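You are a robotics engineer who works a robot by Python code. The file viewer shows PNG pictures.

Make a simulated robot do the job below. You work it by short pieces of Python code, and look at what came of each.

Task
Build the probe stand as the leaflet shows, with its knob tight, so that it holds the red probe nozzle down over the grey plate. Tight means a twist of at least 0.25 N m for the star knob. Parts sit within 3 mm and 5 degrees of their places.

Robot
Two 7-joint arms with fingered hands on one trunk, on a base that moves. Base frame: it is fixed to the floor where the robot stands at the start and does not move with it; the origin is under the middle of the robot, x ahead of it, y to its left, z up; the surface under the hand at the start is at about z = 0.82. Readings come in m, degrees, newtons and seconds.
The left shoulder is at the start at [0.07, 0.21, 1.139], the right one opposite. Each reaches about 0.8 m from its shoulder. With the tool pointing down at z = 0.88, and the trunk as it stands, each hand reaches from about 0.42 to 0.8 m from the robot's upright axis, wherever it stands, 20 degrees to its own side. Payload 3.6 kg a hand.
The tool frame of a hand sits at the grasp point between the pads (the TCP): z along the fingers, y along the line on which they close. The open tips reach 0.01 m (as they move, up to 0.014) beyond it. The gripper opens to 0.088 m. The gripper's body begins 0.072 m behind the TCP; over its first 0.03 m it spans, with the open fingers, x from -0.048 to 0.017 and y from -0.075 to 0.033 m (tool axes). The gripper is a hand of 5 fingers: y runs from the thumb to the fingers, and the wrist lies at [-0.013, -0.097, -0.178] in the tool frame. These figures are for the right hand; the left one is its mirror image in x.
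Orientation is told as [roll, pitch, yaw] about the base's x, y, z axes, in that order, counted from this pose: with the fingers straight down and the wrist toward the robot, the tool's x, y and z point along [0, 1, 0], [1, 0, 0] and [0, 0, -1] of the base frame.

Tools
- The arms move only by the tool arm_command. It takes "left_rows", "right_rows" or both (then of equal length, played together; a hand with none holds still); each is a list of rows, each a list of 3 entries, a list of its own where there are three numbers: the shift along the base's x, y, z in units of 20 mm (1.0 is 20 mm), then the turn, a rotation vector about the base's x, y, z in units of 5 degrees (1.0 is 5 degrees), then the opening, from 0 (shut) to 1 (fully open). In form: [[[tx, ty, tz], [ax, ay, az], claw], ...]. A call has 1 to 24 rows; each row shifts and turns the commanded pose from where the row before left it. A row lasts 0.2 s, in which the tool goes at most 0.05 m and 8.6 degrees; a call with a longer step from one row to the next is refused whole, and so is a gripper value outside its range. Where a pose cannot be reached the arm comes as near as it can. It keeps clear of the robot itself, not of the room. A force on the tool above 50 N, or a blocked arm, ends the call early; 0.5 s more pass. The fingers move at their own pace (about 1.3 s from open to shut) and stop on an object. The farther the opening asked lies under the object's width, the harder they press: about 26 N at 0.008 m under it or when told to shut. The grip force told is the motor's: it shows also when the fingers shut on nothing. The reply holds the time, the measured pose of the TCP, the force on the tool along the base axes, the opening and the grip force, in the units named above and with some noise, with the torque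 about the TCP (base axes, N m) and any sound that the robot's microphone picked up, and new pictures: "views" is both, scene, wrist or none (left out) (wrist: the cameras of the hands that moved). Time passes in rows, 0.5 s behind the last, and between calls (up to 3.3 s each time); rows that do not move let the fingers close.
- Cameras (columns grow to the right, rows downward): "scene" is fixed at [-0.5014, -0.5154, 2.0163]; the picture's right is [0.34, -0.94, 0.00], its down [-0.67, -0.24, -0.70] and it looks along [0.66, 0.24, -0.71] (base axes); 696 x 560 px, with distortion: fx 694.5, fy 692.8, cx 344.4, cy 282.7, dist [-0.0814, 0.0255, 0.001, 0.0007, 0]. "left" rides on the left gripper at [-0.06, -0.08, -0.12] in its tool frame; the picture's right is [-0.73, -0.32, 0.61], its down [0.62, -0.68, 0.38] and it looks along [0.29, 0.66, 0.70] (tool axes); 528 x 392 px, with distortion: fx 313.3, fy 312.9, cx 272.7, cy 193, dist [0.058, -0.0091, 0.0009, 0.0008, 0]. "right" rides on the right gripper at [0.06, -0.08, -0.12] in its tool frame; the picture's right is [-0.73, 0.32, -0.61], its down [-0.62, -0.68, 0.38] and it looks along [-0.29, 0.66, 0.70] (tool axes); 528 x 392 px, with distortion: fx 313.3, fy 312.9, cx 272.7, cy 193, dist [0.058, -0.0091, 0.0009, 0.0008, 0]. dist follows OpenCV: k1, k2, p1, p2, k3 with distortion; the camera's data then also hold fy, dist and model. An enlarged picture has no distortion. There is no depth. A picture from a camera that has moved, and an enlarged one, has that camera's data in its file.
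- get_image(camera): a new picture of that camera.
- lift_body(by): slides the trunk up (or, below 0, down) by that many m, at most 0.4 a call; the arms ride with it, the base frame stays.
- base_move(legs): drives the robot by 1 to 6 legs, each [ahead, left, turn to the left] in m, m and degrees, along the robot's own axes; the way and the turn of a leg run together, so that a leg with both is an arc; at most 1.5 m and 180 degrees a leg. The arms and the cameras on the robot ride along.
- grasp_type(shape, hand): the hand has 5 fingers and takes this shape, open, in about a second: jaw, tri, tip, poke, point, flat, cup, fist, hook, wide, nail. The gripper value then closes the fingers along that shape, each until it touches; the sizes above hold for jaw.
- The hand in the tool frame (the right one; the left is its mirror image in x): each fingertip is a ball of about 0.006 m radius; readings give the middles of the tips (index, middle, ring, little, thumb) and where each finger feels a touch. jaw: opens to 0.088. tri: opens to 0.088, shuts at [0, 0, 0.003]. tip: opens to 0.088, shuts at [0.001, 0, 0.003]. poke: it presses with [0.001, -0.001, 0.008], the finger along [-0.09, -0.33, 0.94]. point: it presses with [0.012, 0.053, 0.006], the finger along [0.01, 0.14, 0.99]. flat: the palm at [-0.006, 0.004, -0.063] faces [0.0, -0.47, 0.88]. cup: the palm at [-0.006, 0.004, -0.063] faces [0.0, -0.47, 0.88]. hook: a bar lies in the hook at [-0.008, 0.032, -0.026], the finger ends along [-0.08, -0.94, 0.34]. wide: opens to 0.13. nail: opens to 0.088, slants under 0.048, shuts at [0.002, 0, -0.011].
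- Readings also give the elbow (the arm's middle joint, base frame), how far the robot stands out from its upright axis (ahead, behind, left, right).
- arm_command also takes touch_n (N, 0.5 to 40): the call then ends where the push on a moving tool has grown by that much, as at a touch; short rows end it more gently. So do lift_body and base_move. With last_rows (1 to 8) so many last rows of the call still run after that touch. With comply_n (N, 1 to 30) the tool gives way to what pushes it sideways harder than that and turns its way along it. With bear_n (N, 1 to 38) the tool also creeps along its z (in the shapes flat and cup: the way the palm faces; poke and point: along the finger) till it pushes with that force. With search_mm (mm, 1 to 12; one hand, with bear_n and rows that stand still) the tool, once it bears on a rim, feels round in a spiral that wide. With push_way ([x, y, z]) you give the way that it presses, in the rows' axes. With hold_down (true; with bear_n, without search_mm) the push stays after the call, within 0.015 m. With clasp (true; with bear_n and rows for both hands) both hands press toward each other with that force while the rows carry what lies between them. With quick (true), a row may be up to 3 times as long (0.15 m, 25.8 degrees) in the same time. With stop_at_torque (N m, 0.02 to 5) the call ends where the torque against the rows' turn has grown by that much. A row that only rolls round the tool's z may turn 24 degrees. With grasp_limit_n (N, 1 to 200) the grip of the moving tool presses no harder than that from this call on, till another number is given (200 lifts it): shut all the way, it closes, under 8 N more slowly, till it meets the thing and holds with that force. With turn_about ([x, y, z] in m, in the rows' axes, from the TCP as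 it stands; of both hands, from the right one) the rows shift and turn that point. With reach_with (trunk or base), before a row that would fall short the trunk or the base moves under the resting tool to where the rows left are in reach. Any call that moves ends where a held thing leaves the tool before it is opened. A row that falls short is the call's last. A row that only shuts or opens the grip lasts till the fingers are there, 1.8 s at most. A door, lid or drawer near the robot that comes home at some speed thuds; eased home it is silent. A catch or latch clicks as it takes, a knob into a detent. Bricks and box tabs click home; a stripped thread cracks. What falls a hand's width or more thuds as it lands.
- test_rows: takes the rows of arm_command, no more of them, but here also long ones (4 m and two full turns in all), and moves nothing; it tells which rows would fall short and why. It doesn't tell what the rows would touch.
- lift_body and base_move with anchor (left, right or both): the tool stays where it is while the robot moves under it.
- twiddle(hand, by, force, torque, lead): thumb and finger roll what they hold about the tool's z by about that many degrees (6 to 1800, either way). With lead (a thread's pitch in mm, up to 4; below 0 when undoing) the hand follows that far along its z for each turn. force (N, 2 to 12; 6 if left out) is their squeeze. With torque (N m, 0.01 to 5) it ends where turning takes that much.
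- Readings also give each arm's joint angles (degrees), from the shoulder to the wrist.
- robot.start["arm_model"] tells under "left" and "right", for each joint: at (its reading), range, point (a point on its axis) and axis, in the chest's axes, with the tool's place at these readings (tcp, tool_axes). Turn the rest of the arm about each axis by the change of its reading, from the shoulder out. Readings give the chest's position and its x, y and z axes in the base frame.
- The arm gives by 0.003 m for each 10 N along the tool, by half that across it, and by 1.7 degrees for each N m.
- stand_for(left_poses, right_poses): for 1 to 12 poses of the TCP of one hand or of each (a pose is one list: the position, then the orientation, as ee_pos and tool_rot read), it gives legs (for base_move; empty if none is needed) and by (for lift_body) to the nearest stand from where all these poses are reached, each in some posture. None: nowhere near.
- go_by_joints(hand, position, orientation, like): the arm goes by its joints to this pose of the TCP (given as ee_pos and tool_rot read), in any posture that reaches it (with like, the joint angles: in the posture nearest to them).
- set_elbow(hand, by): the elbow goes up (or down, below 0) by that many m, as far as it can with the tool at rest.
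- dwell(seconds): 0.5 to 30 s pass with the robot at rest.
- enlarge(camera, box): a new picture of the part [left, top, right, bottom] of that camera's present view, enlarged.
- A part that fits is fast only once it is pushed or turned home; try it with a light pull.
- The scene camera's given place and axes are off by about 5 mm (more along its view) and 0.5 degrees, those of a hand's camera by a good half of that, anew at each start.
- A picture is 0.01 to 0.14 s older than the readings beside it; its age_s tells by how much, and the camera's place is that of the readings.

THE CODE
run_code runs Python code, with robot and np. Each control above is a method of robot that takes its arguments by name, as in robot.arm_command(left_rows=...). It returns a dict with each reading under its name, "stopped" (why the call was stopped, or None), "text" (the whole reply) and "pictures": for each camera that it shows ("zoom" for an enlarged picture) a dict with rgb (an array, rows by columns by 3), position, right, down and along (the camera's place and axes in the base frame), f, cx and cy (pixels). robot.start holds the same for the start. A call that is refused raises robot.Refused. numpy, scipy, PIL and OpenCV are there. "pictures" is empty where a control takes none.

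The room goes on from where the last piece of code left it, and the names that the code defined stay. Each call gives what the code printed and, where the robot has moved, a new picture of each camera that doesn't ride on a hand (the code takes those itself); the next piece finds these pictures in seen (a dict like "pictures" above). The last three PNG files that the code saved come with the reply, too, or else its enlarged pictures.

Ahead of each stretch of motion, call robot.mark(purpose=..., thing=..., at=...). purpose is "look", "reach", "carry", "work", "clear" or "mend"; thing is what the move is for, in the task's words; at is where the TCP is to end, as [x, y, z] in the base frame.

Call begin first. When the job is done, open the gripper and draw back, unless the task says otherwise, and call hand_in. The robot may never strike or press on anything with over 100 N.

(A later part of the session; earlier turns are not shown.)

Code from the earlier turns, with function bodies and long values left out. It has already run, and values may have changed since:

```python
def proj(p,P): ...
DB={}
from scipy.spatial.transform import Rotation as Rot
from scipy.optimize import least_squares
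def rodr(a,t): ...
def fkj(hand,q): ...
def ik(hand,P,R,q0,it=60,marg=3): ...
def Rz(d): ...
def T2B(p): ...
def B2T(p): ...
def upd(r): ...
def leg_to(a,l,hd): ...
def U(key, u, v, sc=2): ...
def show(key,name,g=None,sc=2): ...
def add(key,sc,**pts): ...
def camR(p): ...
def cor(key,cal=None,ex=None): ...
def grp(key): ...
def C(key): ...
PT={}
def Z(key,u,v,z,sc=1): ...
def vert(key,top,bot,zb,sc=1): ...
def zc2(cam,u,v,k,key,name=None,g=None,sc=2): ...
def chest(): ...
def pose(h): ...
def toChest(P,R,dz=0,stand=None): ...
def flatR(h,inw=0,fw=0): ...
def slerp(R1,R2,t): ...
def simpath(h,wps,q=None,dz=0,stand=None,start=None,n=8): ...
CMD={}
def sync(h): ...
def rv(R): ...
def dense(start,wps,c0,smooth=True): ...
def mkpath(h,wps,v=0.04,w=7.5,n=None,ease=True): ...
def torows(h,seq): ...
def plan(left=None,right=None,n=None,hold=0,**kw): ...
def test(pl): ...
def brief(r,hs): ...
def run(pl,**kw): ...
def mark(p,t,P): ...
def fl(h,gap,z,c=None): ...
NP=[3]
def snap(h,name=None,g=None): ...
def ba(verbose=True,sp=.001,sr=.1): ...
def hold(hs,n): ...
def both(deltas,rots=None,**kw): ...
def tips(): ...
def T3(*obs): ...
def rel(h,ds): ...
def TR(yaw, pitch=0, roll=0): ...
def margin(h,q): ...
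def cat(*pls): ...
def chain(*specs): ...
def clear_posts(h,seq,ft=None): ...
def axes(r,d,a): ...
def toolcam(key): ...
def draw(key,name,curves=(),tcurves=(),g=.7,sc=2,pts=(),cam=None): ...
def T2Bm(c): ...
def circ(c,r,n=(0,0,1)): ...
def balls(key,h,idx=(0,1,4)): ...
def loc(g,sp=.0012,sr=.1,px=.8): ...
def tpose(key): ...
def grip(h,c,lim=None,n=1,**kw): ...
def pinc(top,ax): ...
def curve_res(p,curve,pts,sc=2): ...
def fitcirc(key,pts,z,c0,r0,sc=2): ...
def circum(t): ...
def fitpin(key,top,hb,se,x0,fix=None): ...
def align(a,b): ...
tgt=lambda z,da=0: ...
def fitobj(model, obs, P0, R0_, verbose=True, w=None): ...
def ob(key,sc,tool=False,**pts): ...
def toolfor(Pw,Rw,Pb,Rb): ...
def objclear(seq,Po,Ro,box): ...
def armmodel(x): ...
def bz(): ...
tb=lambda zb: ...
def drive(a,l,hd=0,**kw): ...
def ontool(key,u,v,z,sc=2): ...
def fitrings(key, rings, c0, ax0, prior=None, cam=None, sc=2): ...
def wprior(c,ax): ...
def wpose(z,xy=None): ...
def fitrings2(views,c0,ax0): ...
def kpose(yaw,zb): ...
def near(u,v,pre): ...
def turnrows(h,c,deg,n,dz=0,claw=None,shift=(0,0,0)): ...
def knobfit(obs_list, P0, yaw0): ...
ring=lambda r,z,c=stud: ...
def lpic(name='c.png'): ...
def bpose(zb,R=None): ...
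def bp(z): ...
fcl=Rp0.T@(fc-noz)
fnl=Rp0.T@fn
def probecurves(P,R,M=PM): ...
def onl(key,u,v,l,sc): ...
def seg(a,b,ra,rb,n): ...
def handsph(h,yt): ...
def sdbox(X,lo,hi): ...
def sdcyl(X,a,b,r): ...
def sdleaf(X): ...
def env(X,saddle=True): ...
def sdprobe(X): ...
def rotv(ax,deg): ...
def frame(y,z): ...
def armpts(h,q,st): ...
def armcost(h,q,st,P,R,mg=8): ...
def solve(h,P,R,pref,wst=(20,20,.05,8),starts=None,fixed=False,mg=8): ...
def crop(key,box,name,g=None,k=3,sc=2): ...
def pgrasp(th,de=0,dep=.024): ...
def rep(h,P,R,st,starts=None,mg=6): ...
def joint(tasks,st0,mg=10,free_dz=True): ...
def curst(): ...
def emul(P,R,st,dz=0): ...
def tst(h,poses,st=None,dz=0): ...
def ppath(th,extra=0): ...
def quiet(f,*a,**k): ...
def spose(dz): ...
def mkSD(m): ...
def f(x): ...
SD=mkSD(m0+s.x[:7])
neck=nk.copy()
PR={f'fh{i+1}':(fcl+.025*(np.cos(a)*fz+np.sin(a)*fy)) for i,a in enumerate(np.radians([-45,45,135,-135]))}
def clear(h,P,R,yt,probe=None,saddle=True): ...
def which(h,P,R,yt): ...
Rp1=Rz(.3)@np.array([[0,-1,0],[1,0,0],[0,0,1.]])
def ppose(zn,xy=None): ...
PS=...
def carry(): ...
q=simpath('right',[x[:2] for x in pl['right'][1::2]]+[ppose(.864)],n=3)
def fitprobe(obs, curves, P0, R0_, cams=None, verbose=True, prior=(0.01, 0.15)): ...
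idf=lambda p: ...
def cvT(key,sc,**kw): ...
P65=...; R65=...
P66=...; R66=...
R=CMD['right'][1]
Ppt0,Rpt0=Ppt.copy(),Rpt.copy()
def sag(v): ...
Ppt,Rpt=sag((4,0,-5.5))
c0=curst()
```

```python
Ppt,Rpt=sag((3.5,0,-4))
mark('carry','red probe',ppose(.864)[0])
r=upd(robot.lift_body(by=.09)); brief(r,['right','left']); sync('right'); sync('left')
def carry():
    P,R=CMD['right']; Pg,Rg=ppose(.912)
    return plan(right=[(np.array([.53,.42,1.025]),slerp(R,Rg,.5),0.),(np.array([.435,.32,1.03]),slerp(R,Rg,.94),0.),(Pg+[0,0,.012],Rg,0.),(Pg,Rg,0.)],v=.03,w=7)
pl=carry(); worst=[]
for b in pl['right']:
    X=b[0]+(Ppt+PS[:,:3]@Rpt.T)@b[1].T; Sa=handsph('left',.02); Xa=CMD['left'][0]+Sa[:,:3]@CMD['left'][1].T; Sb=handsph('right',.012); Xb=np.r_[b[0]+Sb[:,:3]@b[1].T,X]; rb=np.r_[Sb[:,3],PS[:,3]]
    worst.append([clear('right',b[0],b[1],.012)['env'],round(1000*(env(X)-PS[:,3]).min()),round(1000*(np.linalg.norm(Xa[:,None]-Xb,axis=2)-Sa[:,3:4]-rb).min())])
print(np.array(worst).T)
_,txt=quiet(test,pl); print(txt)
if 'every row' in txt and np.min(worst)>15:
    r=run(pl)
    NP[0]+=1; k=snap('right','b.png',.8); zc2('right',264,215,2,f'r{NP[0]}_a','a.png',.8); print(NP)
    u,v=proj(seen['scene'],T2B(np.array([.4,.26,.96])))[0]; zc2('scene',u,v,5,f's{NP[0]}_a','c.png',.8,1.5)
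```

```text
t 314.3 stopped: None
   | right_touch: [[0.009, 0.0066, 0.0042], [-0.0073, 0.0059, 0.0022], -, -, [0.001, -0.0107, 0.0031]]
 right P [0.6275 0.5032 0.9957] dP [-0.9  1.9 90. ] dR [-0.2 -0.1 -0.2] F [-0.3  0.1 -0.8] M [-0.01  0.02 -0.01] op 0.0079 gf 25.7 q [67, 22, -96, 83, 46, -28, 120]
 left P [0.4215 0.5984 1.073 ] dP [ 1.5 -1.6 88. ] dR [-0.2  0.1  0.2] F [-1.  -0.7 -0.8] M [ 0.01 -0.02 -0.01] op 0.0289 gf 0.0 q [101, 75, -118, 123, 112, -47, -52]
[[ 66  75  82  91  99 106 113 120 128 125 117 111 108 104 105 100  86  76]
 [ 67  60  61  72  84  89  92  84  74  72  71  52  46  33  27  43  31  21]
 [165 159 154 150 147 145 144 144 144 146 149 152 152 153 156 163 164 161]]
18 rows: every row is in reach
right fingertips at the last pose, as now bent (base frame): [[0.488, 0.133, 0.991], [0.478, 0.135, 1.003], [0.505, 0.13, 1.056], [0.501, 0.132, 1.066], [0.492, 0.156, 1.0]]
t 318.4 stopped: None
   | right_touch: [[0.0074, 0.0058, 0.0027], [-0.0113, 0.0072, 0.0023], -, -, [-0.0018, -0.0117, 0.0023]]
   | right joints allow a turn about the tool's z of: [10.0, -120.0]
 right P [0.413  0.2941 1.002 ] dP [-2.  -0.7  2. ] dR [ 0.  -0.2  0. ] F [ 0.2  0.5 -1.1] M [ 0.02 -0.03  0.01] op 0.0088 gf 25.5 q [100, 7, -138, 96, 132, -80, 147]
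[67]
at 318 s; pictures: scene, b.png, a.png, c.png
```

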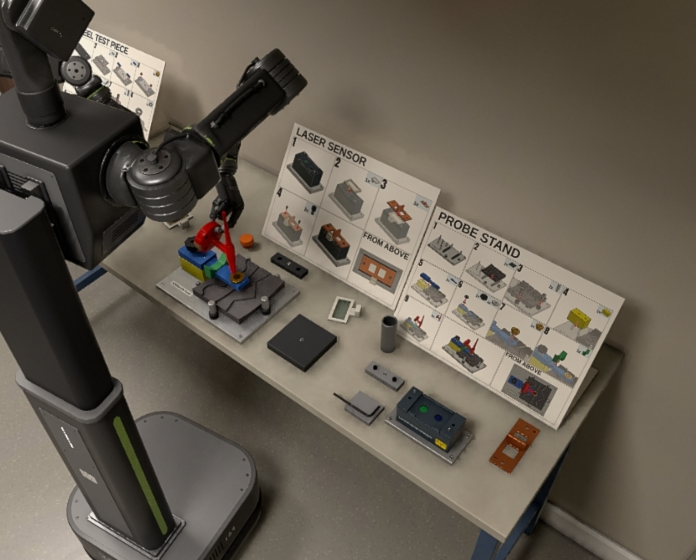

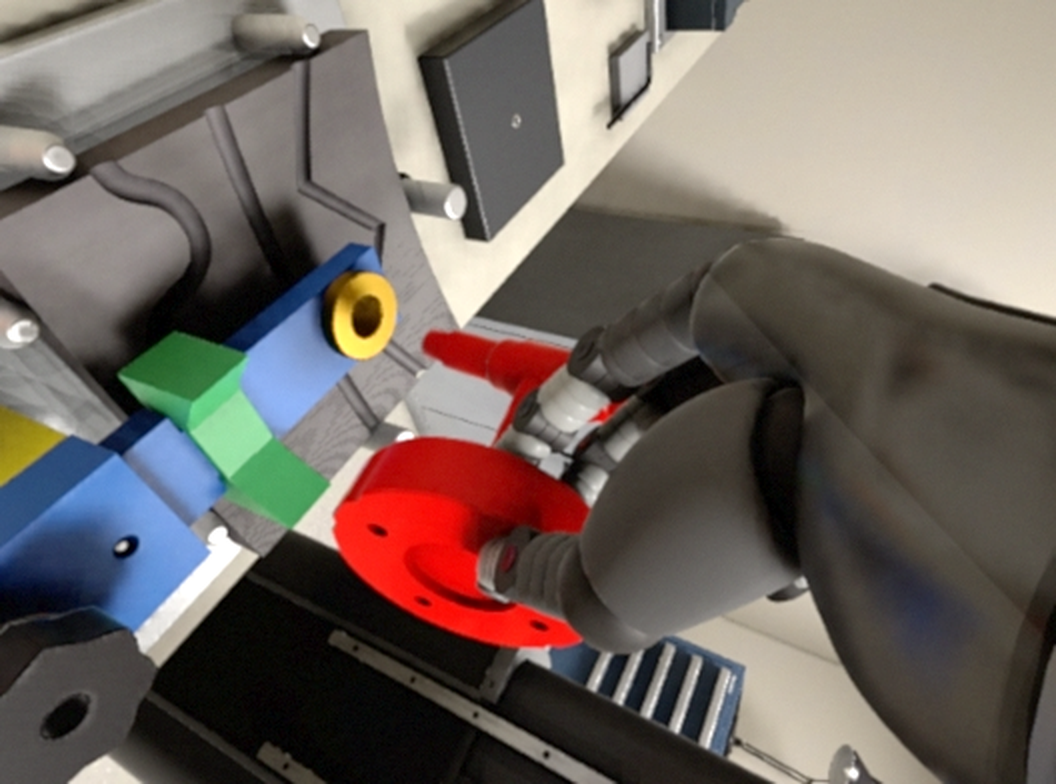

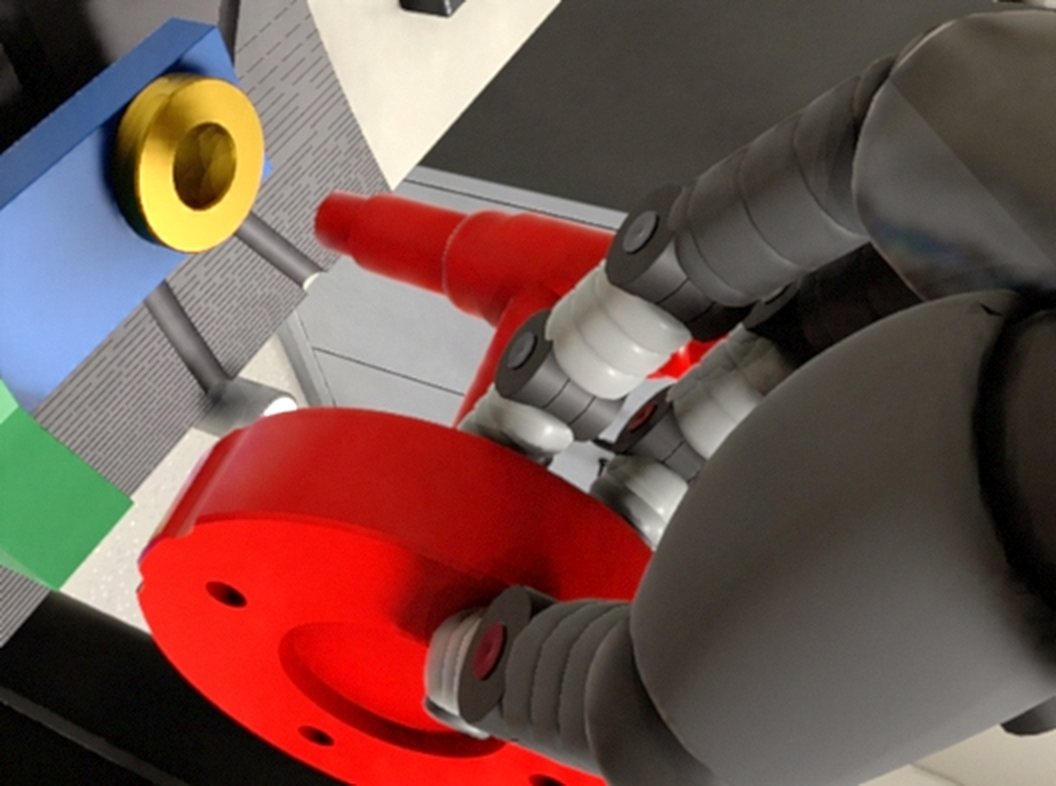

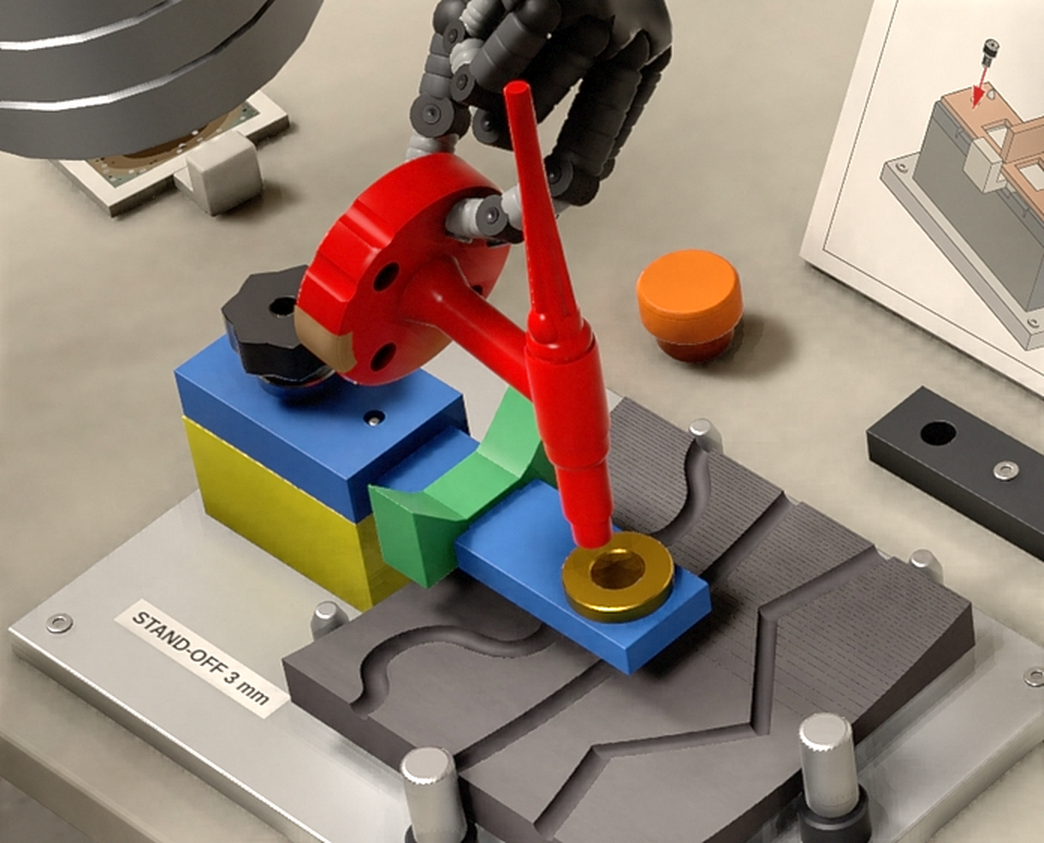

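```python
zc2('right',215,170,4,'r67_b','a.png',.9)
zc2('right',85,215,3,'r67_c','b.png',.9)
k=snap('left'); u,v=proj(DB[k],T2B(np.array([.397,.3,.96])))[0]; print(u,v); zc2('left',u,v,3,'l67_a','c.png',.9)
```

```text
317.46696078068976 45.18401944727222
at 318 s; pictures: a.png, b.png, c.png
```

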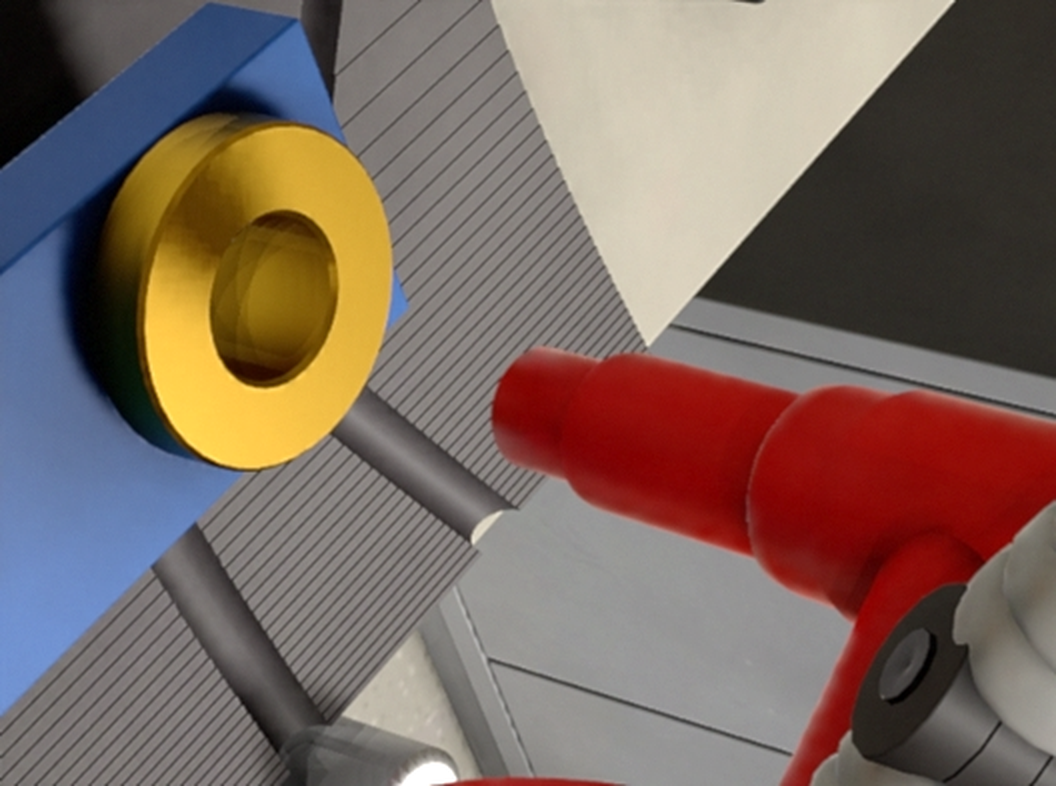

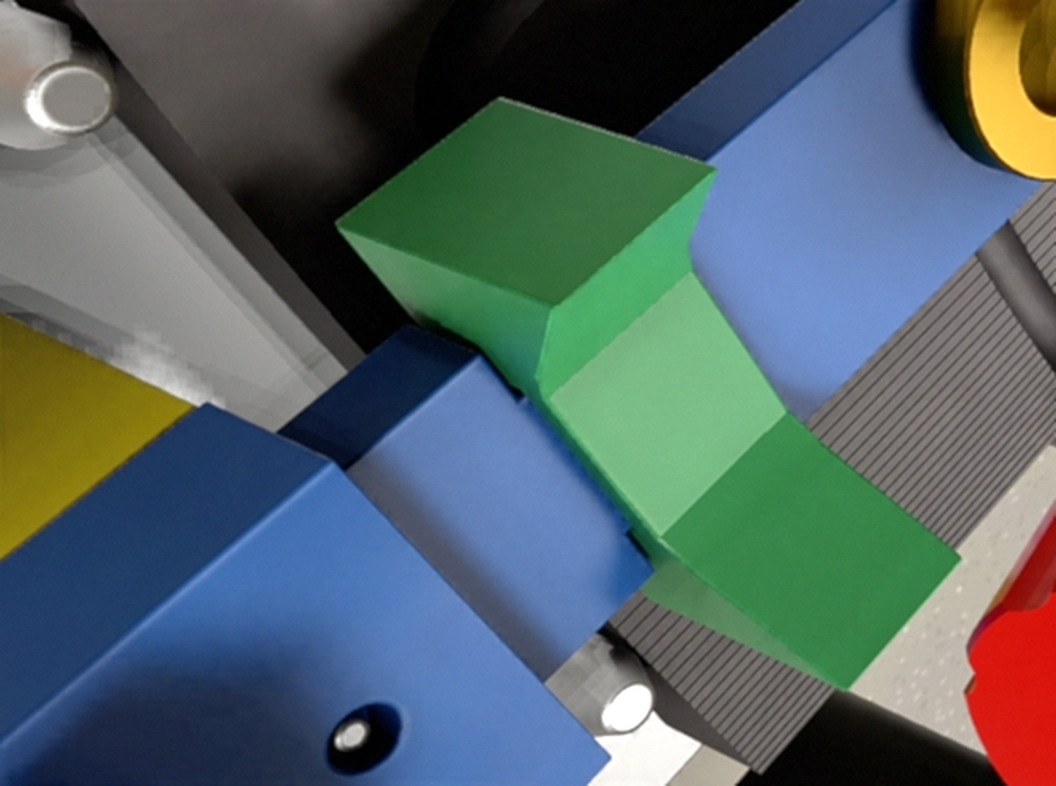

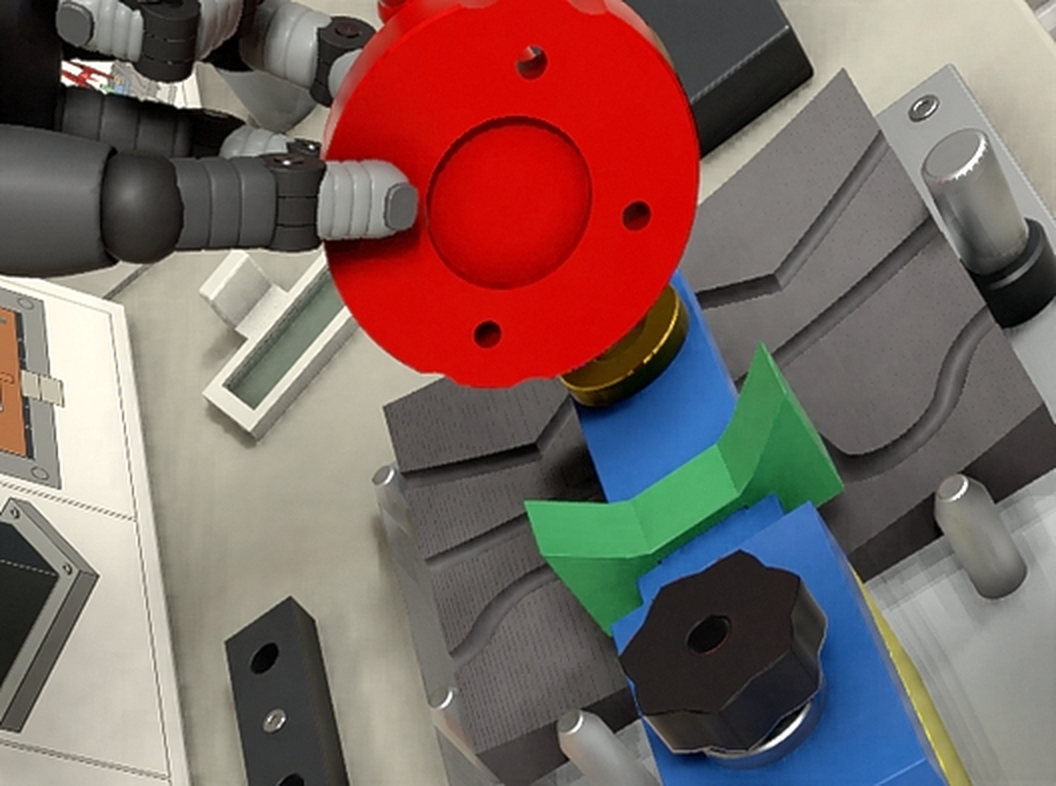

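```python
add('r67_b',2,bushC=(275,298),aeL=(298,20),aeR=(409,301))
add('r67_c',2,pL2=(68,98),anNL=(479,351),ahFL=(334,462),anNR=(654,570),ahFR=(610,757),post=(351,735),pL1=(627,707))
add('r67_full',2,pB1=(58,160),pB2=(310,37))
add('l67_a',2,pL1=(955,489),pL2=(572,723),pB1=(444,699),pB2=(384,476),sNR=(923,107),ahFR=(810,503),ahFL=(612,626),anNR=(776,495))
add('s67_a',1.5,bushC=(617,569),post=(373,419),pL1=(325,610),pB1=(701,428),pB2=(921,558),sFR=(1036,677),aeR=(629,646),aeL=(710,580),ahFR=(346,479))
loc('r67',sp=.003,sr=.2); loc('l67',sp=.003,sr=.2)
ba(['bushC','aeL','aeR','anNL','anNR','post'],sp=.0015,sr=.15)
P,R=tpose('r67_a'); print(P,pose('right')[0],CMD['right'][0],rv(R@CMD['right'][1].T))
ez=[0,0,1.]
def cvW(key,sc,D,**kw): return [(C(key),T2B,*D[n],pts,sc) for n,pts in kw.items()]
def rings(m): return dict(face=(fcl,m[6],fnl),back=(fcl-m[7]*fnl,m[6],fnl),rec=(fcl,m[8],fnl),tip=([0,0,m[0]],m[1],ez),step=([0,0,m[2]],m[3],ez),sh=([0,0,m[4]],m[5],ez))
mp0=np.array([0,.0058,.008,.0073,.031,.0095,.0365,.016,.0158])
o67=ob('r67_a',2,fh4=(226,594),fh3=(316,736))+ob('r67_full',2,fh2=(539,626))+ob('l67_a',2,fh2=(532,62),fh3=(636,215),fh4=(487,333))+ob('s67_a',1.5,tail=(517,87))
def c67(m):
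    D=rings(m)
    return cvW('r67_b',2,D,tip=[(493,410),(500,378),(520,355),(497,440),(515,462)],step=[(570,480),(590,500),(610,355),(635,353)],sh=[(750,490),(762,440),(795,402),(835,386),(753,550),(780,583)])+cvW('s67_a',1.5,D,tip=[(575,535),(585,545),(600,547),(612,535)],step=[(564,512),(611,510)],sh=[(555,463),(580,470),(606,458)])+cvW('l67_a',2,D,rec=[(428,200),(510,116),(592,195),(505,289)],face=[(700,170),(660,300),(600,356),(400,352),(340,270)])+cvW('r67_a',2,D,back=[(310,407),(400,414),(480,436),(560,475),(630,525)],face=[(240,517),(330,524),(420,550),(160,645),(230,715)])
P0,R0_=P+R@Ppt,R@Rpt
def f(x):
    R_=Rot.from_rotvec(x[3:6]).as_matrix()@R0_; P_=P0+x[:3]
    r=[proj(cam,fr(P_+R_@np.array(PR[n])))[0]-((np.array([u,v])+.5)/sc-.5) for cam,fr,n,u,v,sc in o67]
    r+=[curve_res(cam,T2Bm(circ(P_+R_@np.array(c),rr,R_@np.array(nn))),pts,sc)/sc for cam,fr,c,rr,nn,pts,sc in c67(mp0+x[6:])]
    return np.concatenate(r+[x[6:]/.001])
s=least_squares(f,np.zeros(15),x_scale=1e-3); mp=mp0+s.x[6:]; Pq=P0+s.x[:3]; Rq=Rot.from_rotvec(s.x[3:6]).as_matrix()@R0_
print(s.fun[:-9].round(1)); print((mp*1000).round(1)); print('nozzle',Pq,'turn from goal',rv(Rq@Rp1.T),'bush',B2T(PT['bushC']),'in hand',rv(R.T@Rq@Rpt0.T))
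Psd,Rsd=fitobj(SD,ob('r67_c',2,tNL=(553,307),tFL=(716,168),tFR=(961,558),tNR=(846,693),bNL=(337,225),bFL=(502,97))+ob('l67_a',2,tFL=(525,501),tNL=(540,554),tFR=(763,342),bNR=(845,489))+ob('s67_a',1.5,tNR=(368,485),tFR=(409,509),bFR=(425,589)),neck+[0,0,.021],Rz(0)); print('saddle',Psd,rv(Rsd))
```

```text
r67 shift [ 0.9  0.6 -1.2] [-0.24  0.5   0.03] {'post': 1.5, 'pL1': 1.2, 'pL2': 2.3, 'pB1': 1.0, 'pB2': 0.6, 'bushC': 4.3, 'aeR': 2.6, 'aeL': 1.3, 'anNL': 1.4, 'anNR': 2.4, 'ahFL': 1.6, 'ahFR': 1.4}
l67 shift [ 0.9 -1.3  1.6] [ 0.07 -0.03 -0.11] {'sNR': 0.9, 'pL1': 2.0, 'pL2': 0.4, 'pB1': 1.1, 'pB2': 0.8, 'anNR': 0.1, 'ahFL': 0.8, 'ahFR': 0.9}
s [-1.7  5.2 -1.3] [-0.35 -0.04  0.08] sd [1.7 1.7 2.5]
l [-2.  -3.6 -1.3] [ 0.08  0.1  -0.13] sd [0.6 0.5 0.7]
r [0.9 0.5 4.3] [-0.08 -0.12  0.  ] sd [0.6 0.5 0.7]
post    [0.3971 0.3399 0.8944] sd [0.4 0.4 0.7] [0.5, 1.1, 0.3, 0.3, 0.4, 0.6, 0.9, 0.8, 0.9, 0.4, 0.1, 0.1, 0.5, 0.6, 0.8, 0.2, 1.6]
rk1     [0.3375 0.6388 0.8745] sd [0.7 1.1 1.5] [2.7, 2.4]
nFR     [0.4141 0.4432 0.8315] sd [0.6 0.5 1. ] [3.8, 1.2, 0.9]
bushC   [0.3981 0.2332 0.8949] sd [0.4 0.4 0.7] [0.7, 1.2, 1.7, 0.4, 1.0, 0.6]
aeR     [0.3799 0.2122 0.8886] sd [0.4 0.4 0.7] [0.8, 0.9, 0.5, 2.0]
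aeL     [0.4151 0.2123 0.8885] sd [0.4 0.4 0.7] [0.5, 1.1, 1.2, 2.5, 1.1, 2.5]
anNL    [0.4153 0.3081 0.8881] sd [0.4 0.4 0.7] [0.2, 0.9, 1.1, 1.0, 1.2, 0.8]
anNR    [0.3796 0.3083 0.888 ] sd [0.4 0.4 0.7] [1.9, 0.5, 0.3, 0.6, 0.9, 0.3]
cost 306 1042 {'l0': [-0.3, 0.6, -1.0], 'l1': [-0.4, -0.9, 0.2], 'l2': [-0.3, 0.6, -0.5], 'l24': [-0.2, 0.9, 0.4], 'l26': [1.3, 0.2, -0.5], 'l29': [0.6, 1.0, -0.5], 'l3': [0.5, -0.1, 1.3], 'l30': [0.3, 0.4, 0.6], 'l33': [-0.5, 0.3, 0.0], 'l34': [0.7, -0.5, -0.0], 'l38': [-1.6, 0.1, 0.9], 'l39': [1.7, 0.9, -0.3], 'l40': [0.5, -0.7, 0.5], 'l56': [-0.1, 0.1, -1.1], 'l62': [-0.3, 0.4, 0.0], 'l67': [0.5, -0.9, 1.7], 'l7': [0.5, -0.3, -0.3], 'l9': [0.9, -0.0, 0.6], 'r1': [-0.4, -0.9, -0.0], 'r12': [0.4, 0.1, -0.8], 'r13': [-0.7, 0.5, -0.3], 'r14': [0.3, 0.6, 0.3], 'r17': [-0.4, 0.5, -0.4], 'r19': [0.7, -0.7, -1.5], 'r2': [0.1, 0.2, 1.8], 'r3': [-0.1, -0.4, -0.0], 'r45': [-0.5, -0.2, 1.1], 'r46': [-0.9, -0.6, 0.9], 'r47': [0.0, -0.5, 0.1], 'r53': [0.3, -1.5, -0.4], 'r56': [-0.9, 0.1, 0.7], 'r58': [0.1, -0.6, -1.0], 'r62': [-0.7, 0.5, 0.1], 'r64': [-0.3, 0.7, -1.2], 'r67': [0.3, -0.2, 0.1], 'r7': [-0.4, 0.2, -1.0]}
[0.4133 0.294  1.003 ] [0.413  0.2941 1.002 ] [0.4149 0.2947 1.    ] [ 0.006  -0.1317 -0.0819]
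[  1.2   0.6  -0.   -2.1   0.1  -1.5   0.6   0.2  -0.1   1.4  -0.6   1.    2.9   5.3  -9.5  -8.9   3.3   0.4  14.4  -4.3  -2.6   0.2   3.2 -19.1 -18.8  -0.5  20.8  -1.4  19.8   0.6  -2.2  -0.9  -1.6
   4.1   3.9  -3.8  -7.9  -6.1  -0.6   0.2   0.5  -0.    1.1   1.1   0.1  -4.2  -4.4   0.4   0.5   0.6  -0.5  -0.7   2.2   2.6   1.7  -1.    0.8]
[-2.8  5.9 12.9  7.1 27.7  9.8 36.1 16.8 15.9]
nozzle [0.3904 0.232  0.9187] turn from goal [-2.3073  1.6948  0.7548] bush [0.3981 0.2332 0.8949] in hand [ 1.4651 -1.9418 -2.7838]
res [0.5 0.2 1.1 0.7 0.9 1.3 0.6 1.1 0.9 0.4 1.1 2.4 1.5]
saddle [0.3977 0.2976 0.9099] [-0.2736  0.2448  0.0035]
at 318 s; pictures: none, as the robot has not moved
```

```python
Pq,Rq=fitobj(PR,o67+ob('r67_b',2,noz=(533,407))+ob('s67_a',1.5,noz=(594,533)),P0,R0_); print(Pq,rv(Rq@Rp1.T))
P0,R0_=Pq,Rq
s=least_squares(f,np.zeros(15),x_scale=1e-3,loss='soft_l1'); mp=mp0+s.x[6:]; Pq=P0+s.x[:3]; Rq=Rot.from_rotvec(s.x[3:6]).as_matrix()@R0_
print(s.fun[:-9].round(1)); print((mp*1000).round(1)); print('nozzle',Pq,'turn from goal',rv(Rq@Rp1.T),'in hand',rv(R.T@Rq@Rpt0.T))
def pcurves(P_,R_): return [circ(P_+R_@np.array(c),rr,R_@np.array(nn)) for c,rr,nn in rings(mp).values()]+[circ(P_+R_@[0,0,.1635],.0035,R_[:,2])]
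bcv=[circ(B2T(PT['bushC']),.0087),circ(B2T(PT['bushC']),.0165)]
draw('r67_b','a.png',pcurves(Pq,Rq)+bcv,g=.9); draw('s67_a','b.png',pcurves(Pq,Rq)+bcv,g=.9,sc=1.5)
```

```text
res [1.6 2.2 0.3 0.9 0.7 0.9 1.5 1.3 1.8]
[0.3887 0.2303 0.9207] [-3.8362  2.6104  0.354 ]
[ 2.6 -2.3  1.6 -3.4 -0.2 -0.7  1.1  0.3  1.  -0.3  1.  -0.3 -1.3 -1.  -0.4  0.6 -0.1 -0.7  0.1 -0.6 -0.8  0.7  0.4 -0.6  1.3 -0.9  0.1 -0.8 -0.   0.   0.4  2.1  0.   1.1 -0.7  0.3  1.9  1.5  0.2
 -0.  -0.8  0.7 -0.3  1.1  0.9 -3.  -3.7 -1.  -0.4  0.5  0.3  0.5 -1.3  0.1  0.6  3.1  3.9]
[-0.4  5.7  9.7  7.2 32.5  9.1 36.3 16.6 16. ]
nozzle [0.3884 0.2296 0.9208] turn from goal [-4.0805  2.5432  0.2488] in hand [ 0.5883 -2.6614 -1.1003]
at 318 s; pictures: a.png, b.png
```

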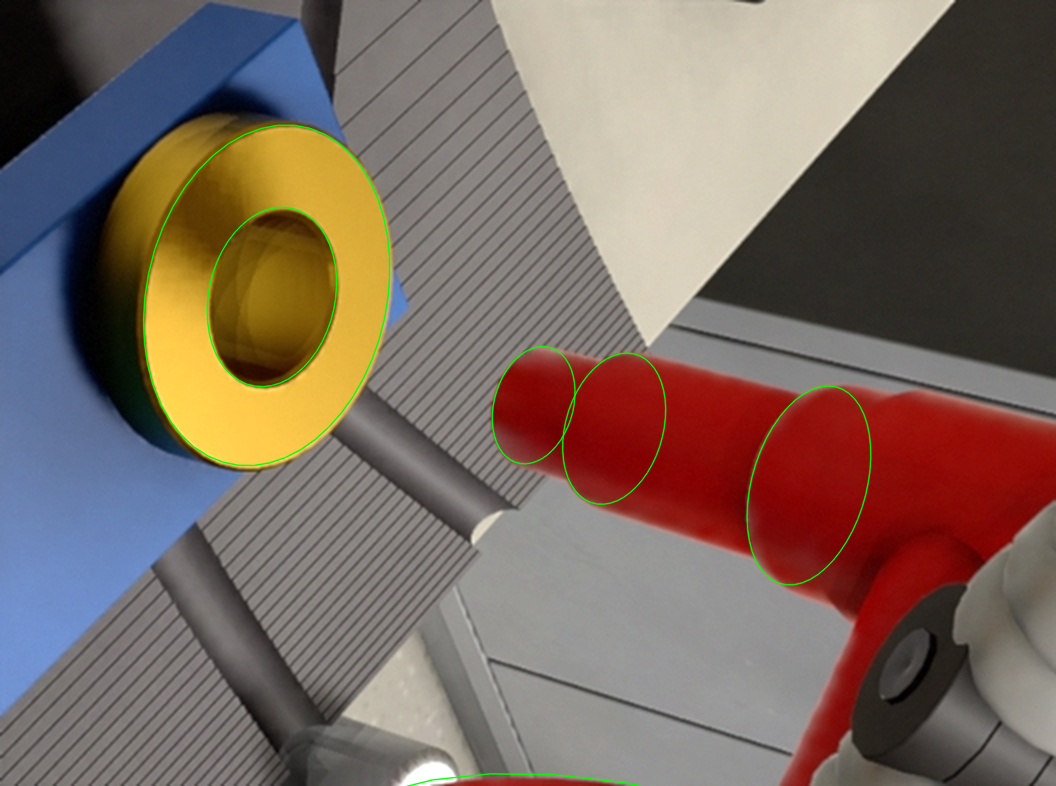

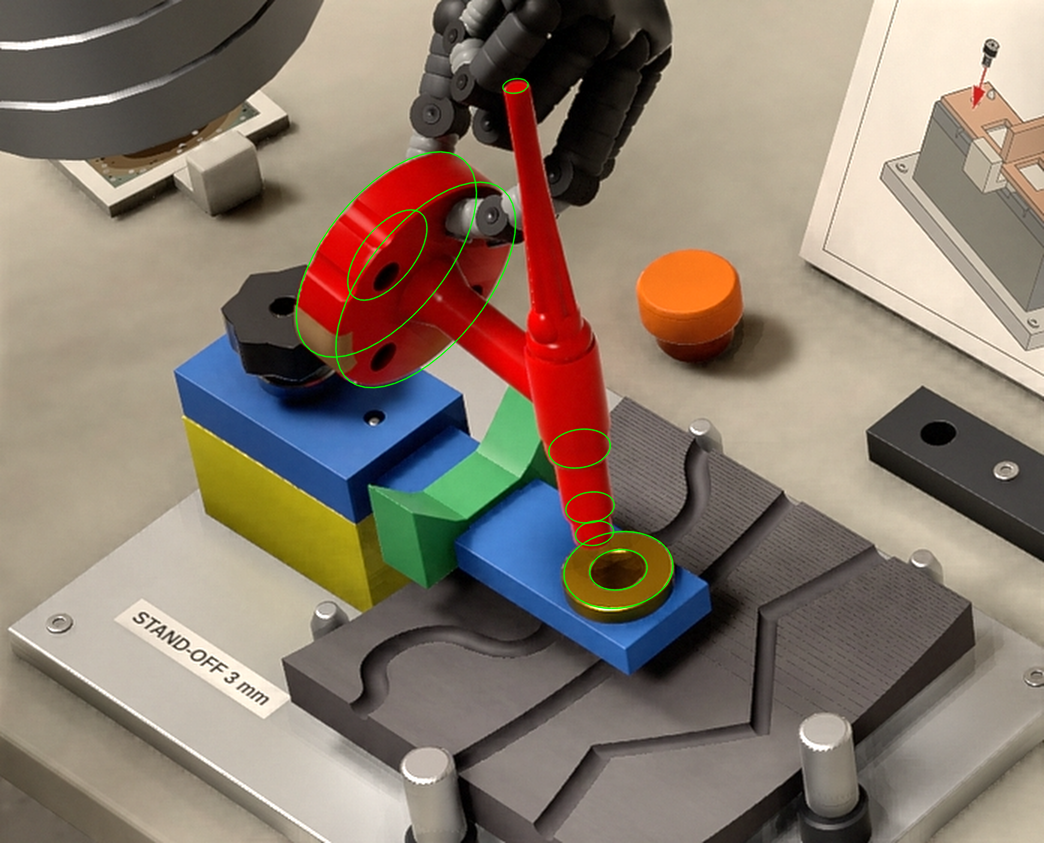

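```python
CMD['right']=(P,R); Ppt=R.T@(Pq-P); Rpt=R.T@Rq
bc=B2T(PT['bushC']); Rp1=Rz(.35)@np.array([[0,-1,0],[1,0,0],[0,0,1.]])
pl=plan(right=[(*ppose(.909),0.),(*ppose(.8985),0.)],v=.006,w=2.5)
test(pl); tst('right',[ppose(.8985),ppose(.86)])
mark('carry','red probe',ppose(.8624)[0])
r=run(pl)
def ppics():
    NP[0]+=1; n=NP[0]; snap('right'); zc2('right',215,170,4,f'r{n}_b','a.png',.9); zc2('right',100,215,3,f'r{n}_c','d.png',.9); zc2('right',264,215,2,f'r{n}_a')
    zc2('left',317,45,3,f'l{n}_a','c.png',.9)
    u,v=proj(seen['scene'],T2B(np.array([.4,.26,.96])))[0]; zc2('scene',u,v,5,f's{n}_a','b.png',.8,1.5); print(n)
ppics()
```

```text
6 rows: every row is in reach
right fingertips at the last pose, as now bent (base frame): [[0.493, 0.13, 0.975], [0.479, 0.132, 0.986], [0.507, 0.123, 1.039], [0.502, 0.124, 1.05], [0.494, 0.152, 0.987]]
every row is in reach
t 319.8 stopped: None
   | right_touch: [[0.0069, 0.0059, 0.003], [-0.0108, 0.007, 0.0033], -, -, [-0.0029, -0.0111, 0.0011]]
   | right joints allow a turn about the tool's z of: [20.0, -120.0]
 right P [0.4201 0.2911 0.9838] dP [ 0.7 -0.3 -2.3] dR [ 0.2 -0.1  0.2] F [-0.5  0.6 -1. ] M [-0.01  0.02  0.03] op 0.0087 gf 25.7 q [100, 9, -139, 98, 129, -75, 146]
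68
at 320 s; pictures: scene, d.png, c.png, b.png
```

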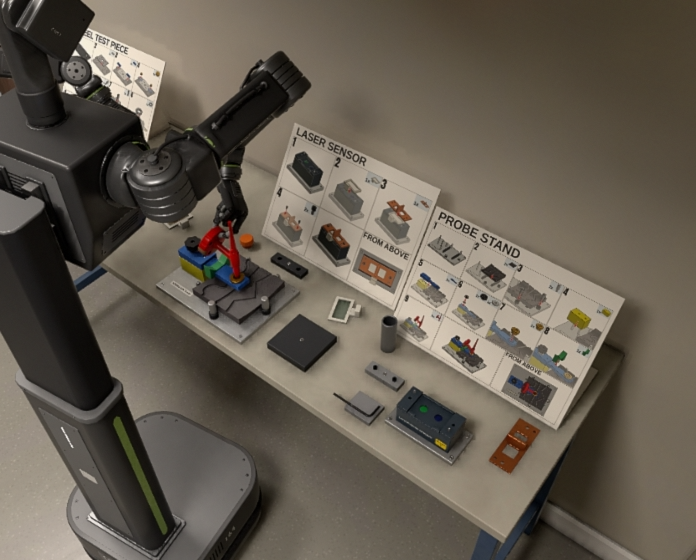

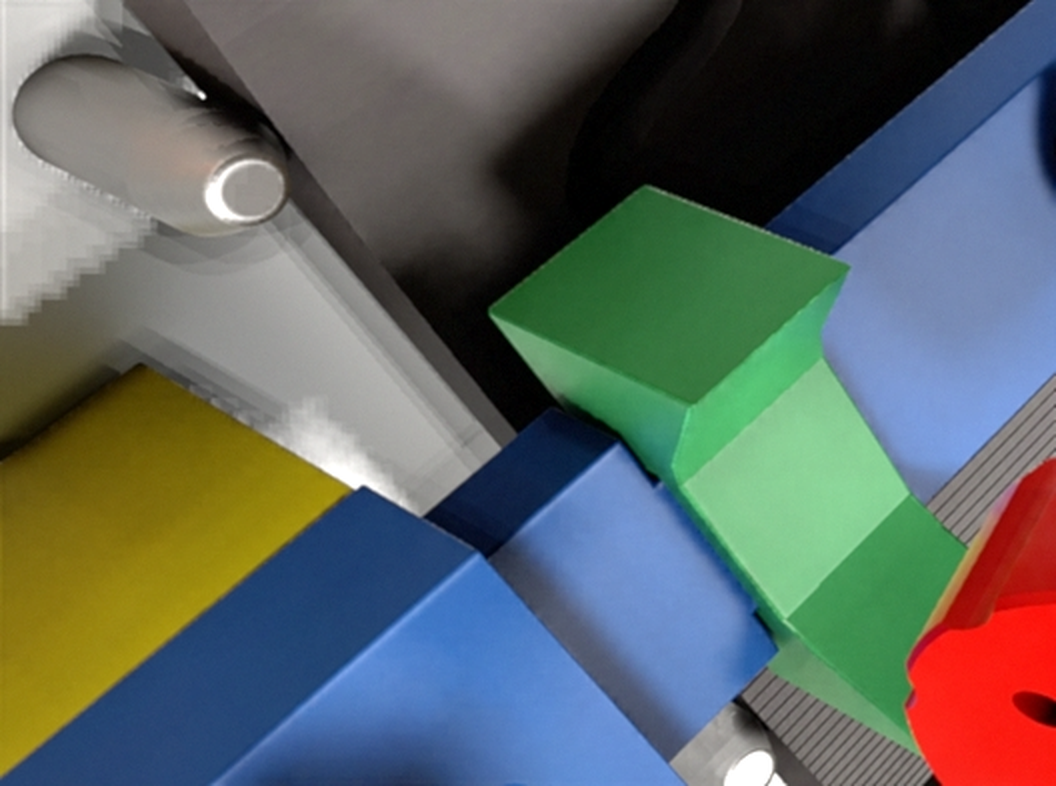

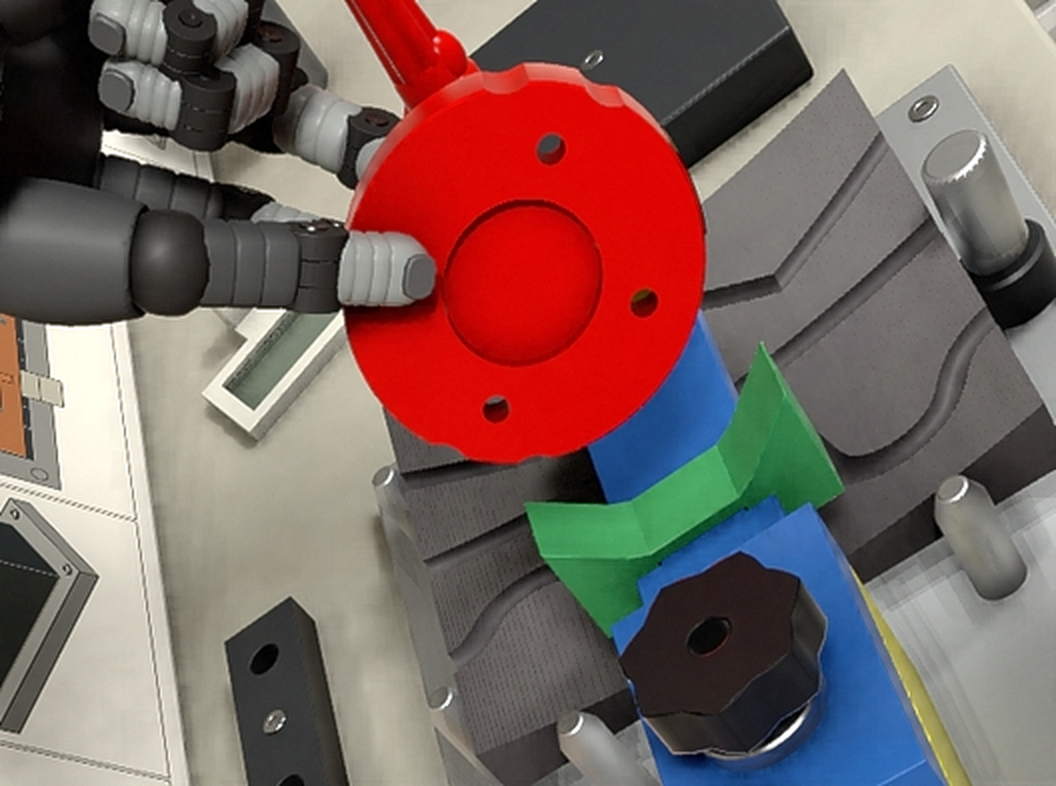

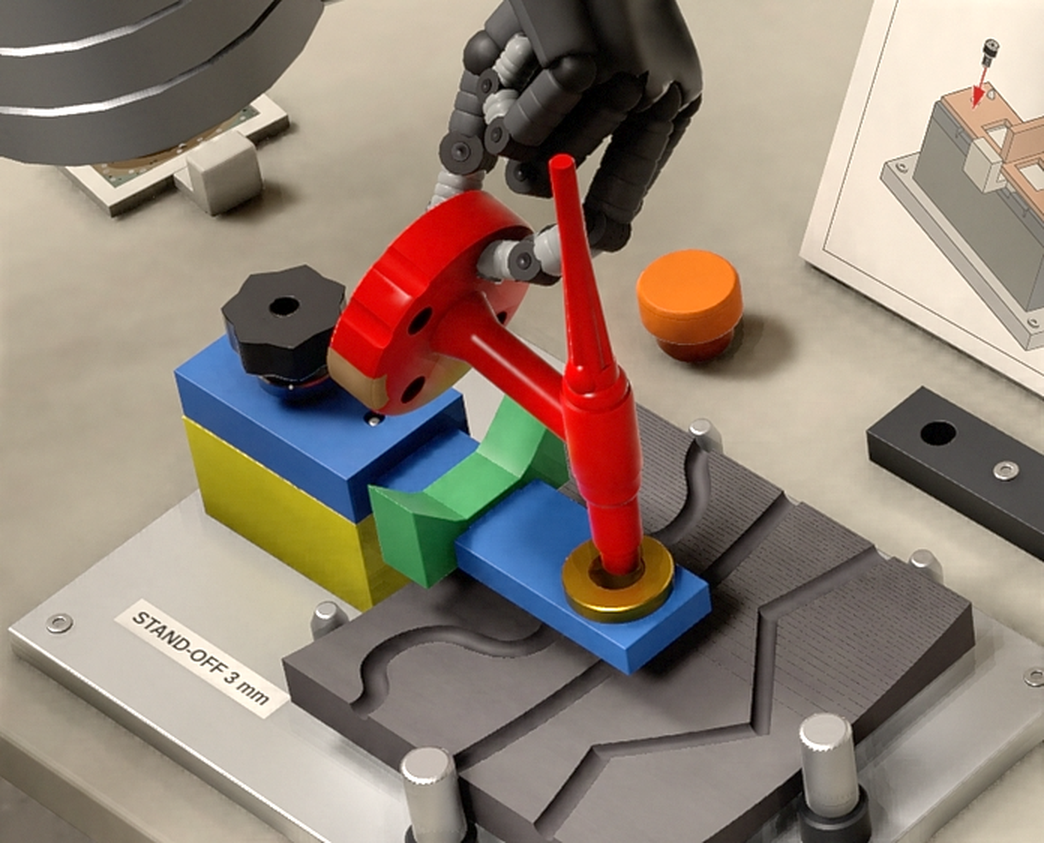

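```python
show('r68_b','a.png',.9); show('r68_a','b.png',.9)
```

```text
at 320 s; pictures: a.png, b.png
```

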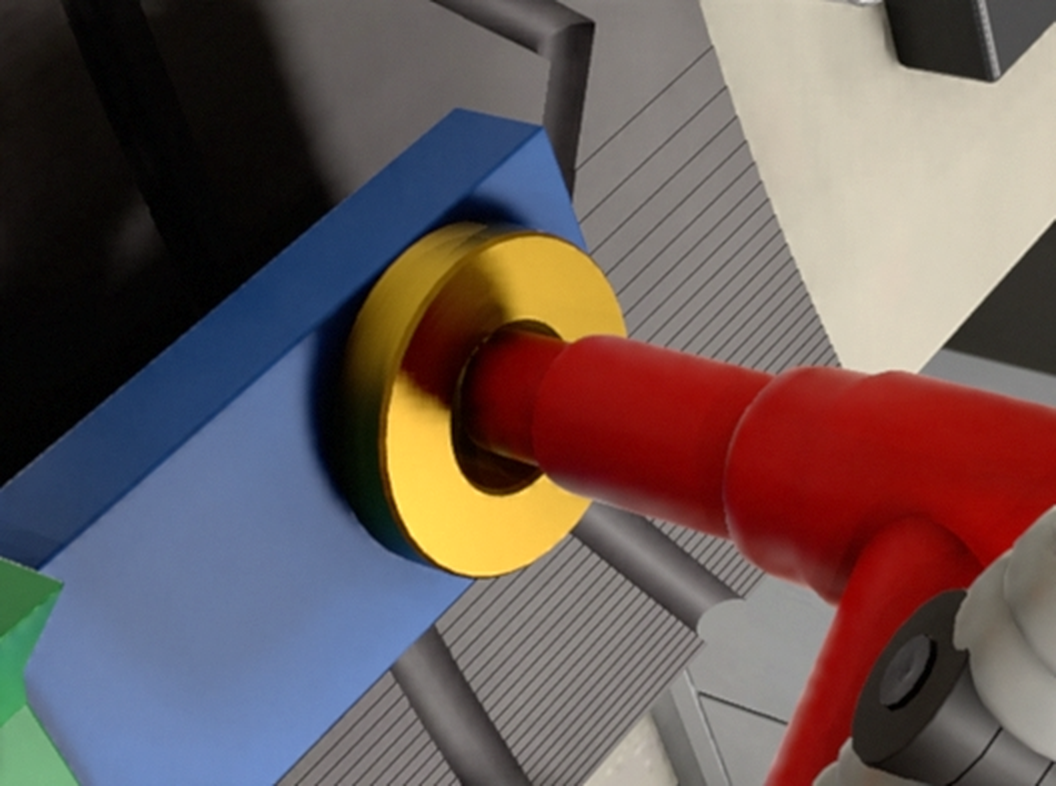

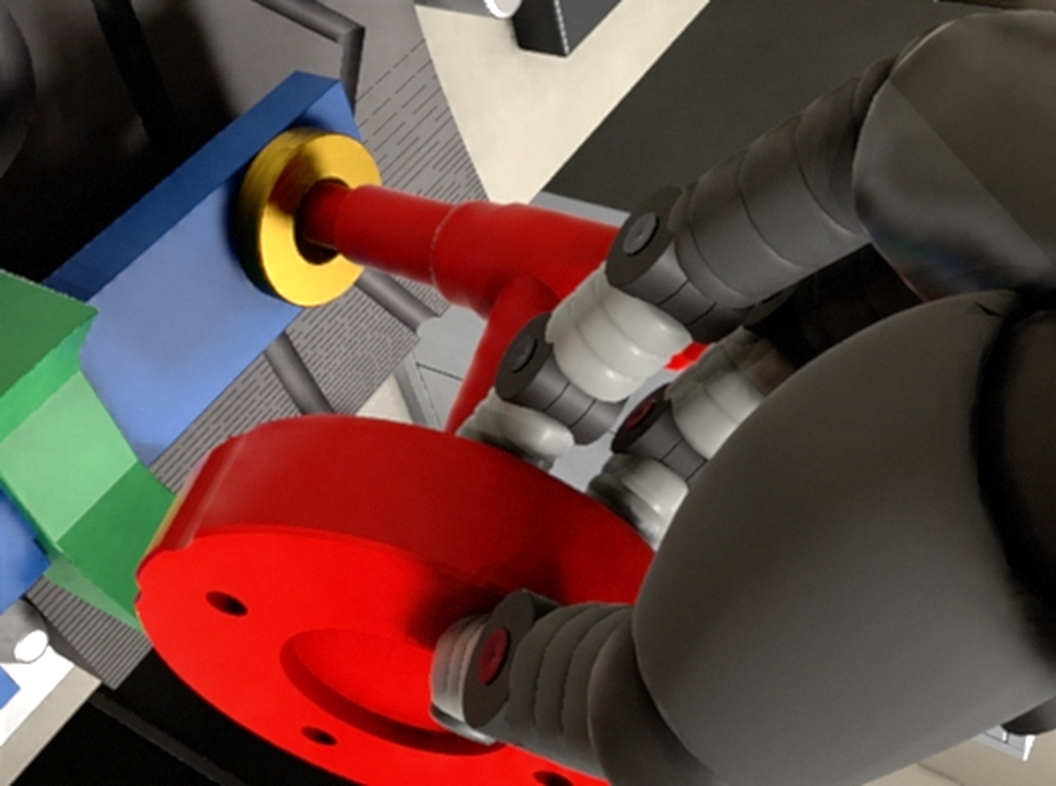

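```python
add('r68_b',2,aeL=(543,127),bushC=(515,406))
add('r68_c',2,pL2=(246,189),anNL=(619,441),ahFL=(480,553),anNR=(778,651),pL1=(749,772))
add('l68_a',2,pL1=(955,490),pL2=(572,725),pB1=(444,699),pB2=(384,476),sNR=(923,107),ahFR=(810,504),ahFL=(612,627),anNR=(776,496))
P,R=loc('r68',sp=.002,sr=.15); loc('l68',sp=.003,sr=.2); print(P,CMD['right'][0])
o68=ob('r68_a',2,fh4=(226,603),fh3=(318,736))+ob('l68_a',2,fh2=(551,149),fh3=(644,302),fh4=(496,408))+ob('s68_a',1.5,tail=(562,161))
Pq,Rq=fitobj(PR,o68+ob('r68_b',2,noz=(505,390))+ob('s68_a',1.5,noz=(622,562)),P+R@Ppt,R@Rpt); print(Pq,rv(Rq@Rp1.T))
D=rings(mp)
cv=cvW('r68_b',2,D,tip=[(466,385),(475,352),(500,333),(470,425),(490,448)],step=[(533,430),(545,375),(575,343),(600,335),(548,475),(570,491)],sh=[(724,475),(735,425),(770,382),(810,367),(730,535),(758,567)])+cvW('s68_a',1.5,D,tip=[(604,564),(613,573),(627,575),(640,563)],sh=[(584,500),(610,507),(637,494)])
Pq,Rq=fitprobe(o68,cv,Pq,Rq); print('nozzle',Pq,'turn from goal',rv(Rq@Rp1.T),'bush',bc,'in hand',rv(R.T@Rq@Rpt0.T))
draw('r68_b','a.png',pcurves(Pq,Rq)+bcv,g=.9); draw('s68_a','b.png',pcurves(Pq,Rq)+bcv,g=.9,sc=1.5)
```

```text
r68 shift [ 0.7  0.2 -0.1] [-0.03  0.04 -0.04] {'pL1': 0.8, 'pL2': 0.7, 'bushC': 1.0, 'aeL': 1.4, 'anNL': 0.6, 'anNR': 0.9, 'ahFL': 0.1}
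l68 shift [ 0.4 -1.   2.1] [ 0.11 -0.05 -0.05] {'sNR': 0.7, 'pL1': 0.9, 'pL2': 0.4, 'pB1': 0.9, 'pB2': 0.8, 'anNR': 0.3, 'ahFL': 0.2, 'ahFR': 0.7}
[0.4197 0.291  0.9855] [0.4194 0.2915 0.9861]
res [2.2 2.5 1.4 1.1 1.4 1.2 1.7 3.3]
[0.4015 0.2348 0.8965] [ 1.4435 -0.7852  2.0087]
res [ 1.7 -2.4  1.4 -3.4  1.3  0.9  1.4  0.3  1.9  0.7  0.  -1.4 -1.4  0.9 -0.1 -2.3 -0.3  0.4  1.2  0.2  0.7 -0.6  1.2  0.1  1.8 -0.3  0.5 -0.9  0.1  0.1  0.8  1.9  0.   2.   1.   0.3]
nozzle [0.4013 0.2343 0.8964] turn from goal [ 1.2463 -0.6291  2.1133] bush [0.3981 0.2332 0.8949] in hand [ 0.225  -2.4991 -3.3836]
at 320 s; pictures: a.png, b.png
```

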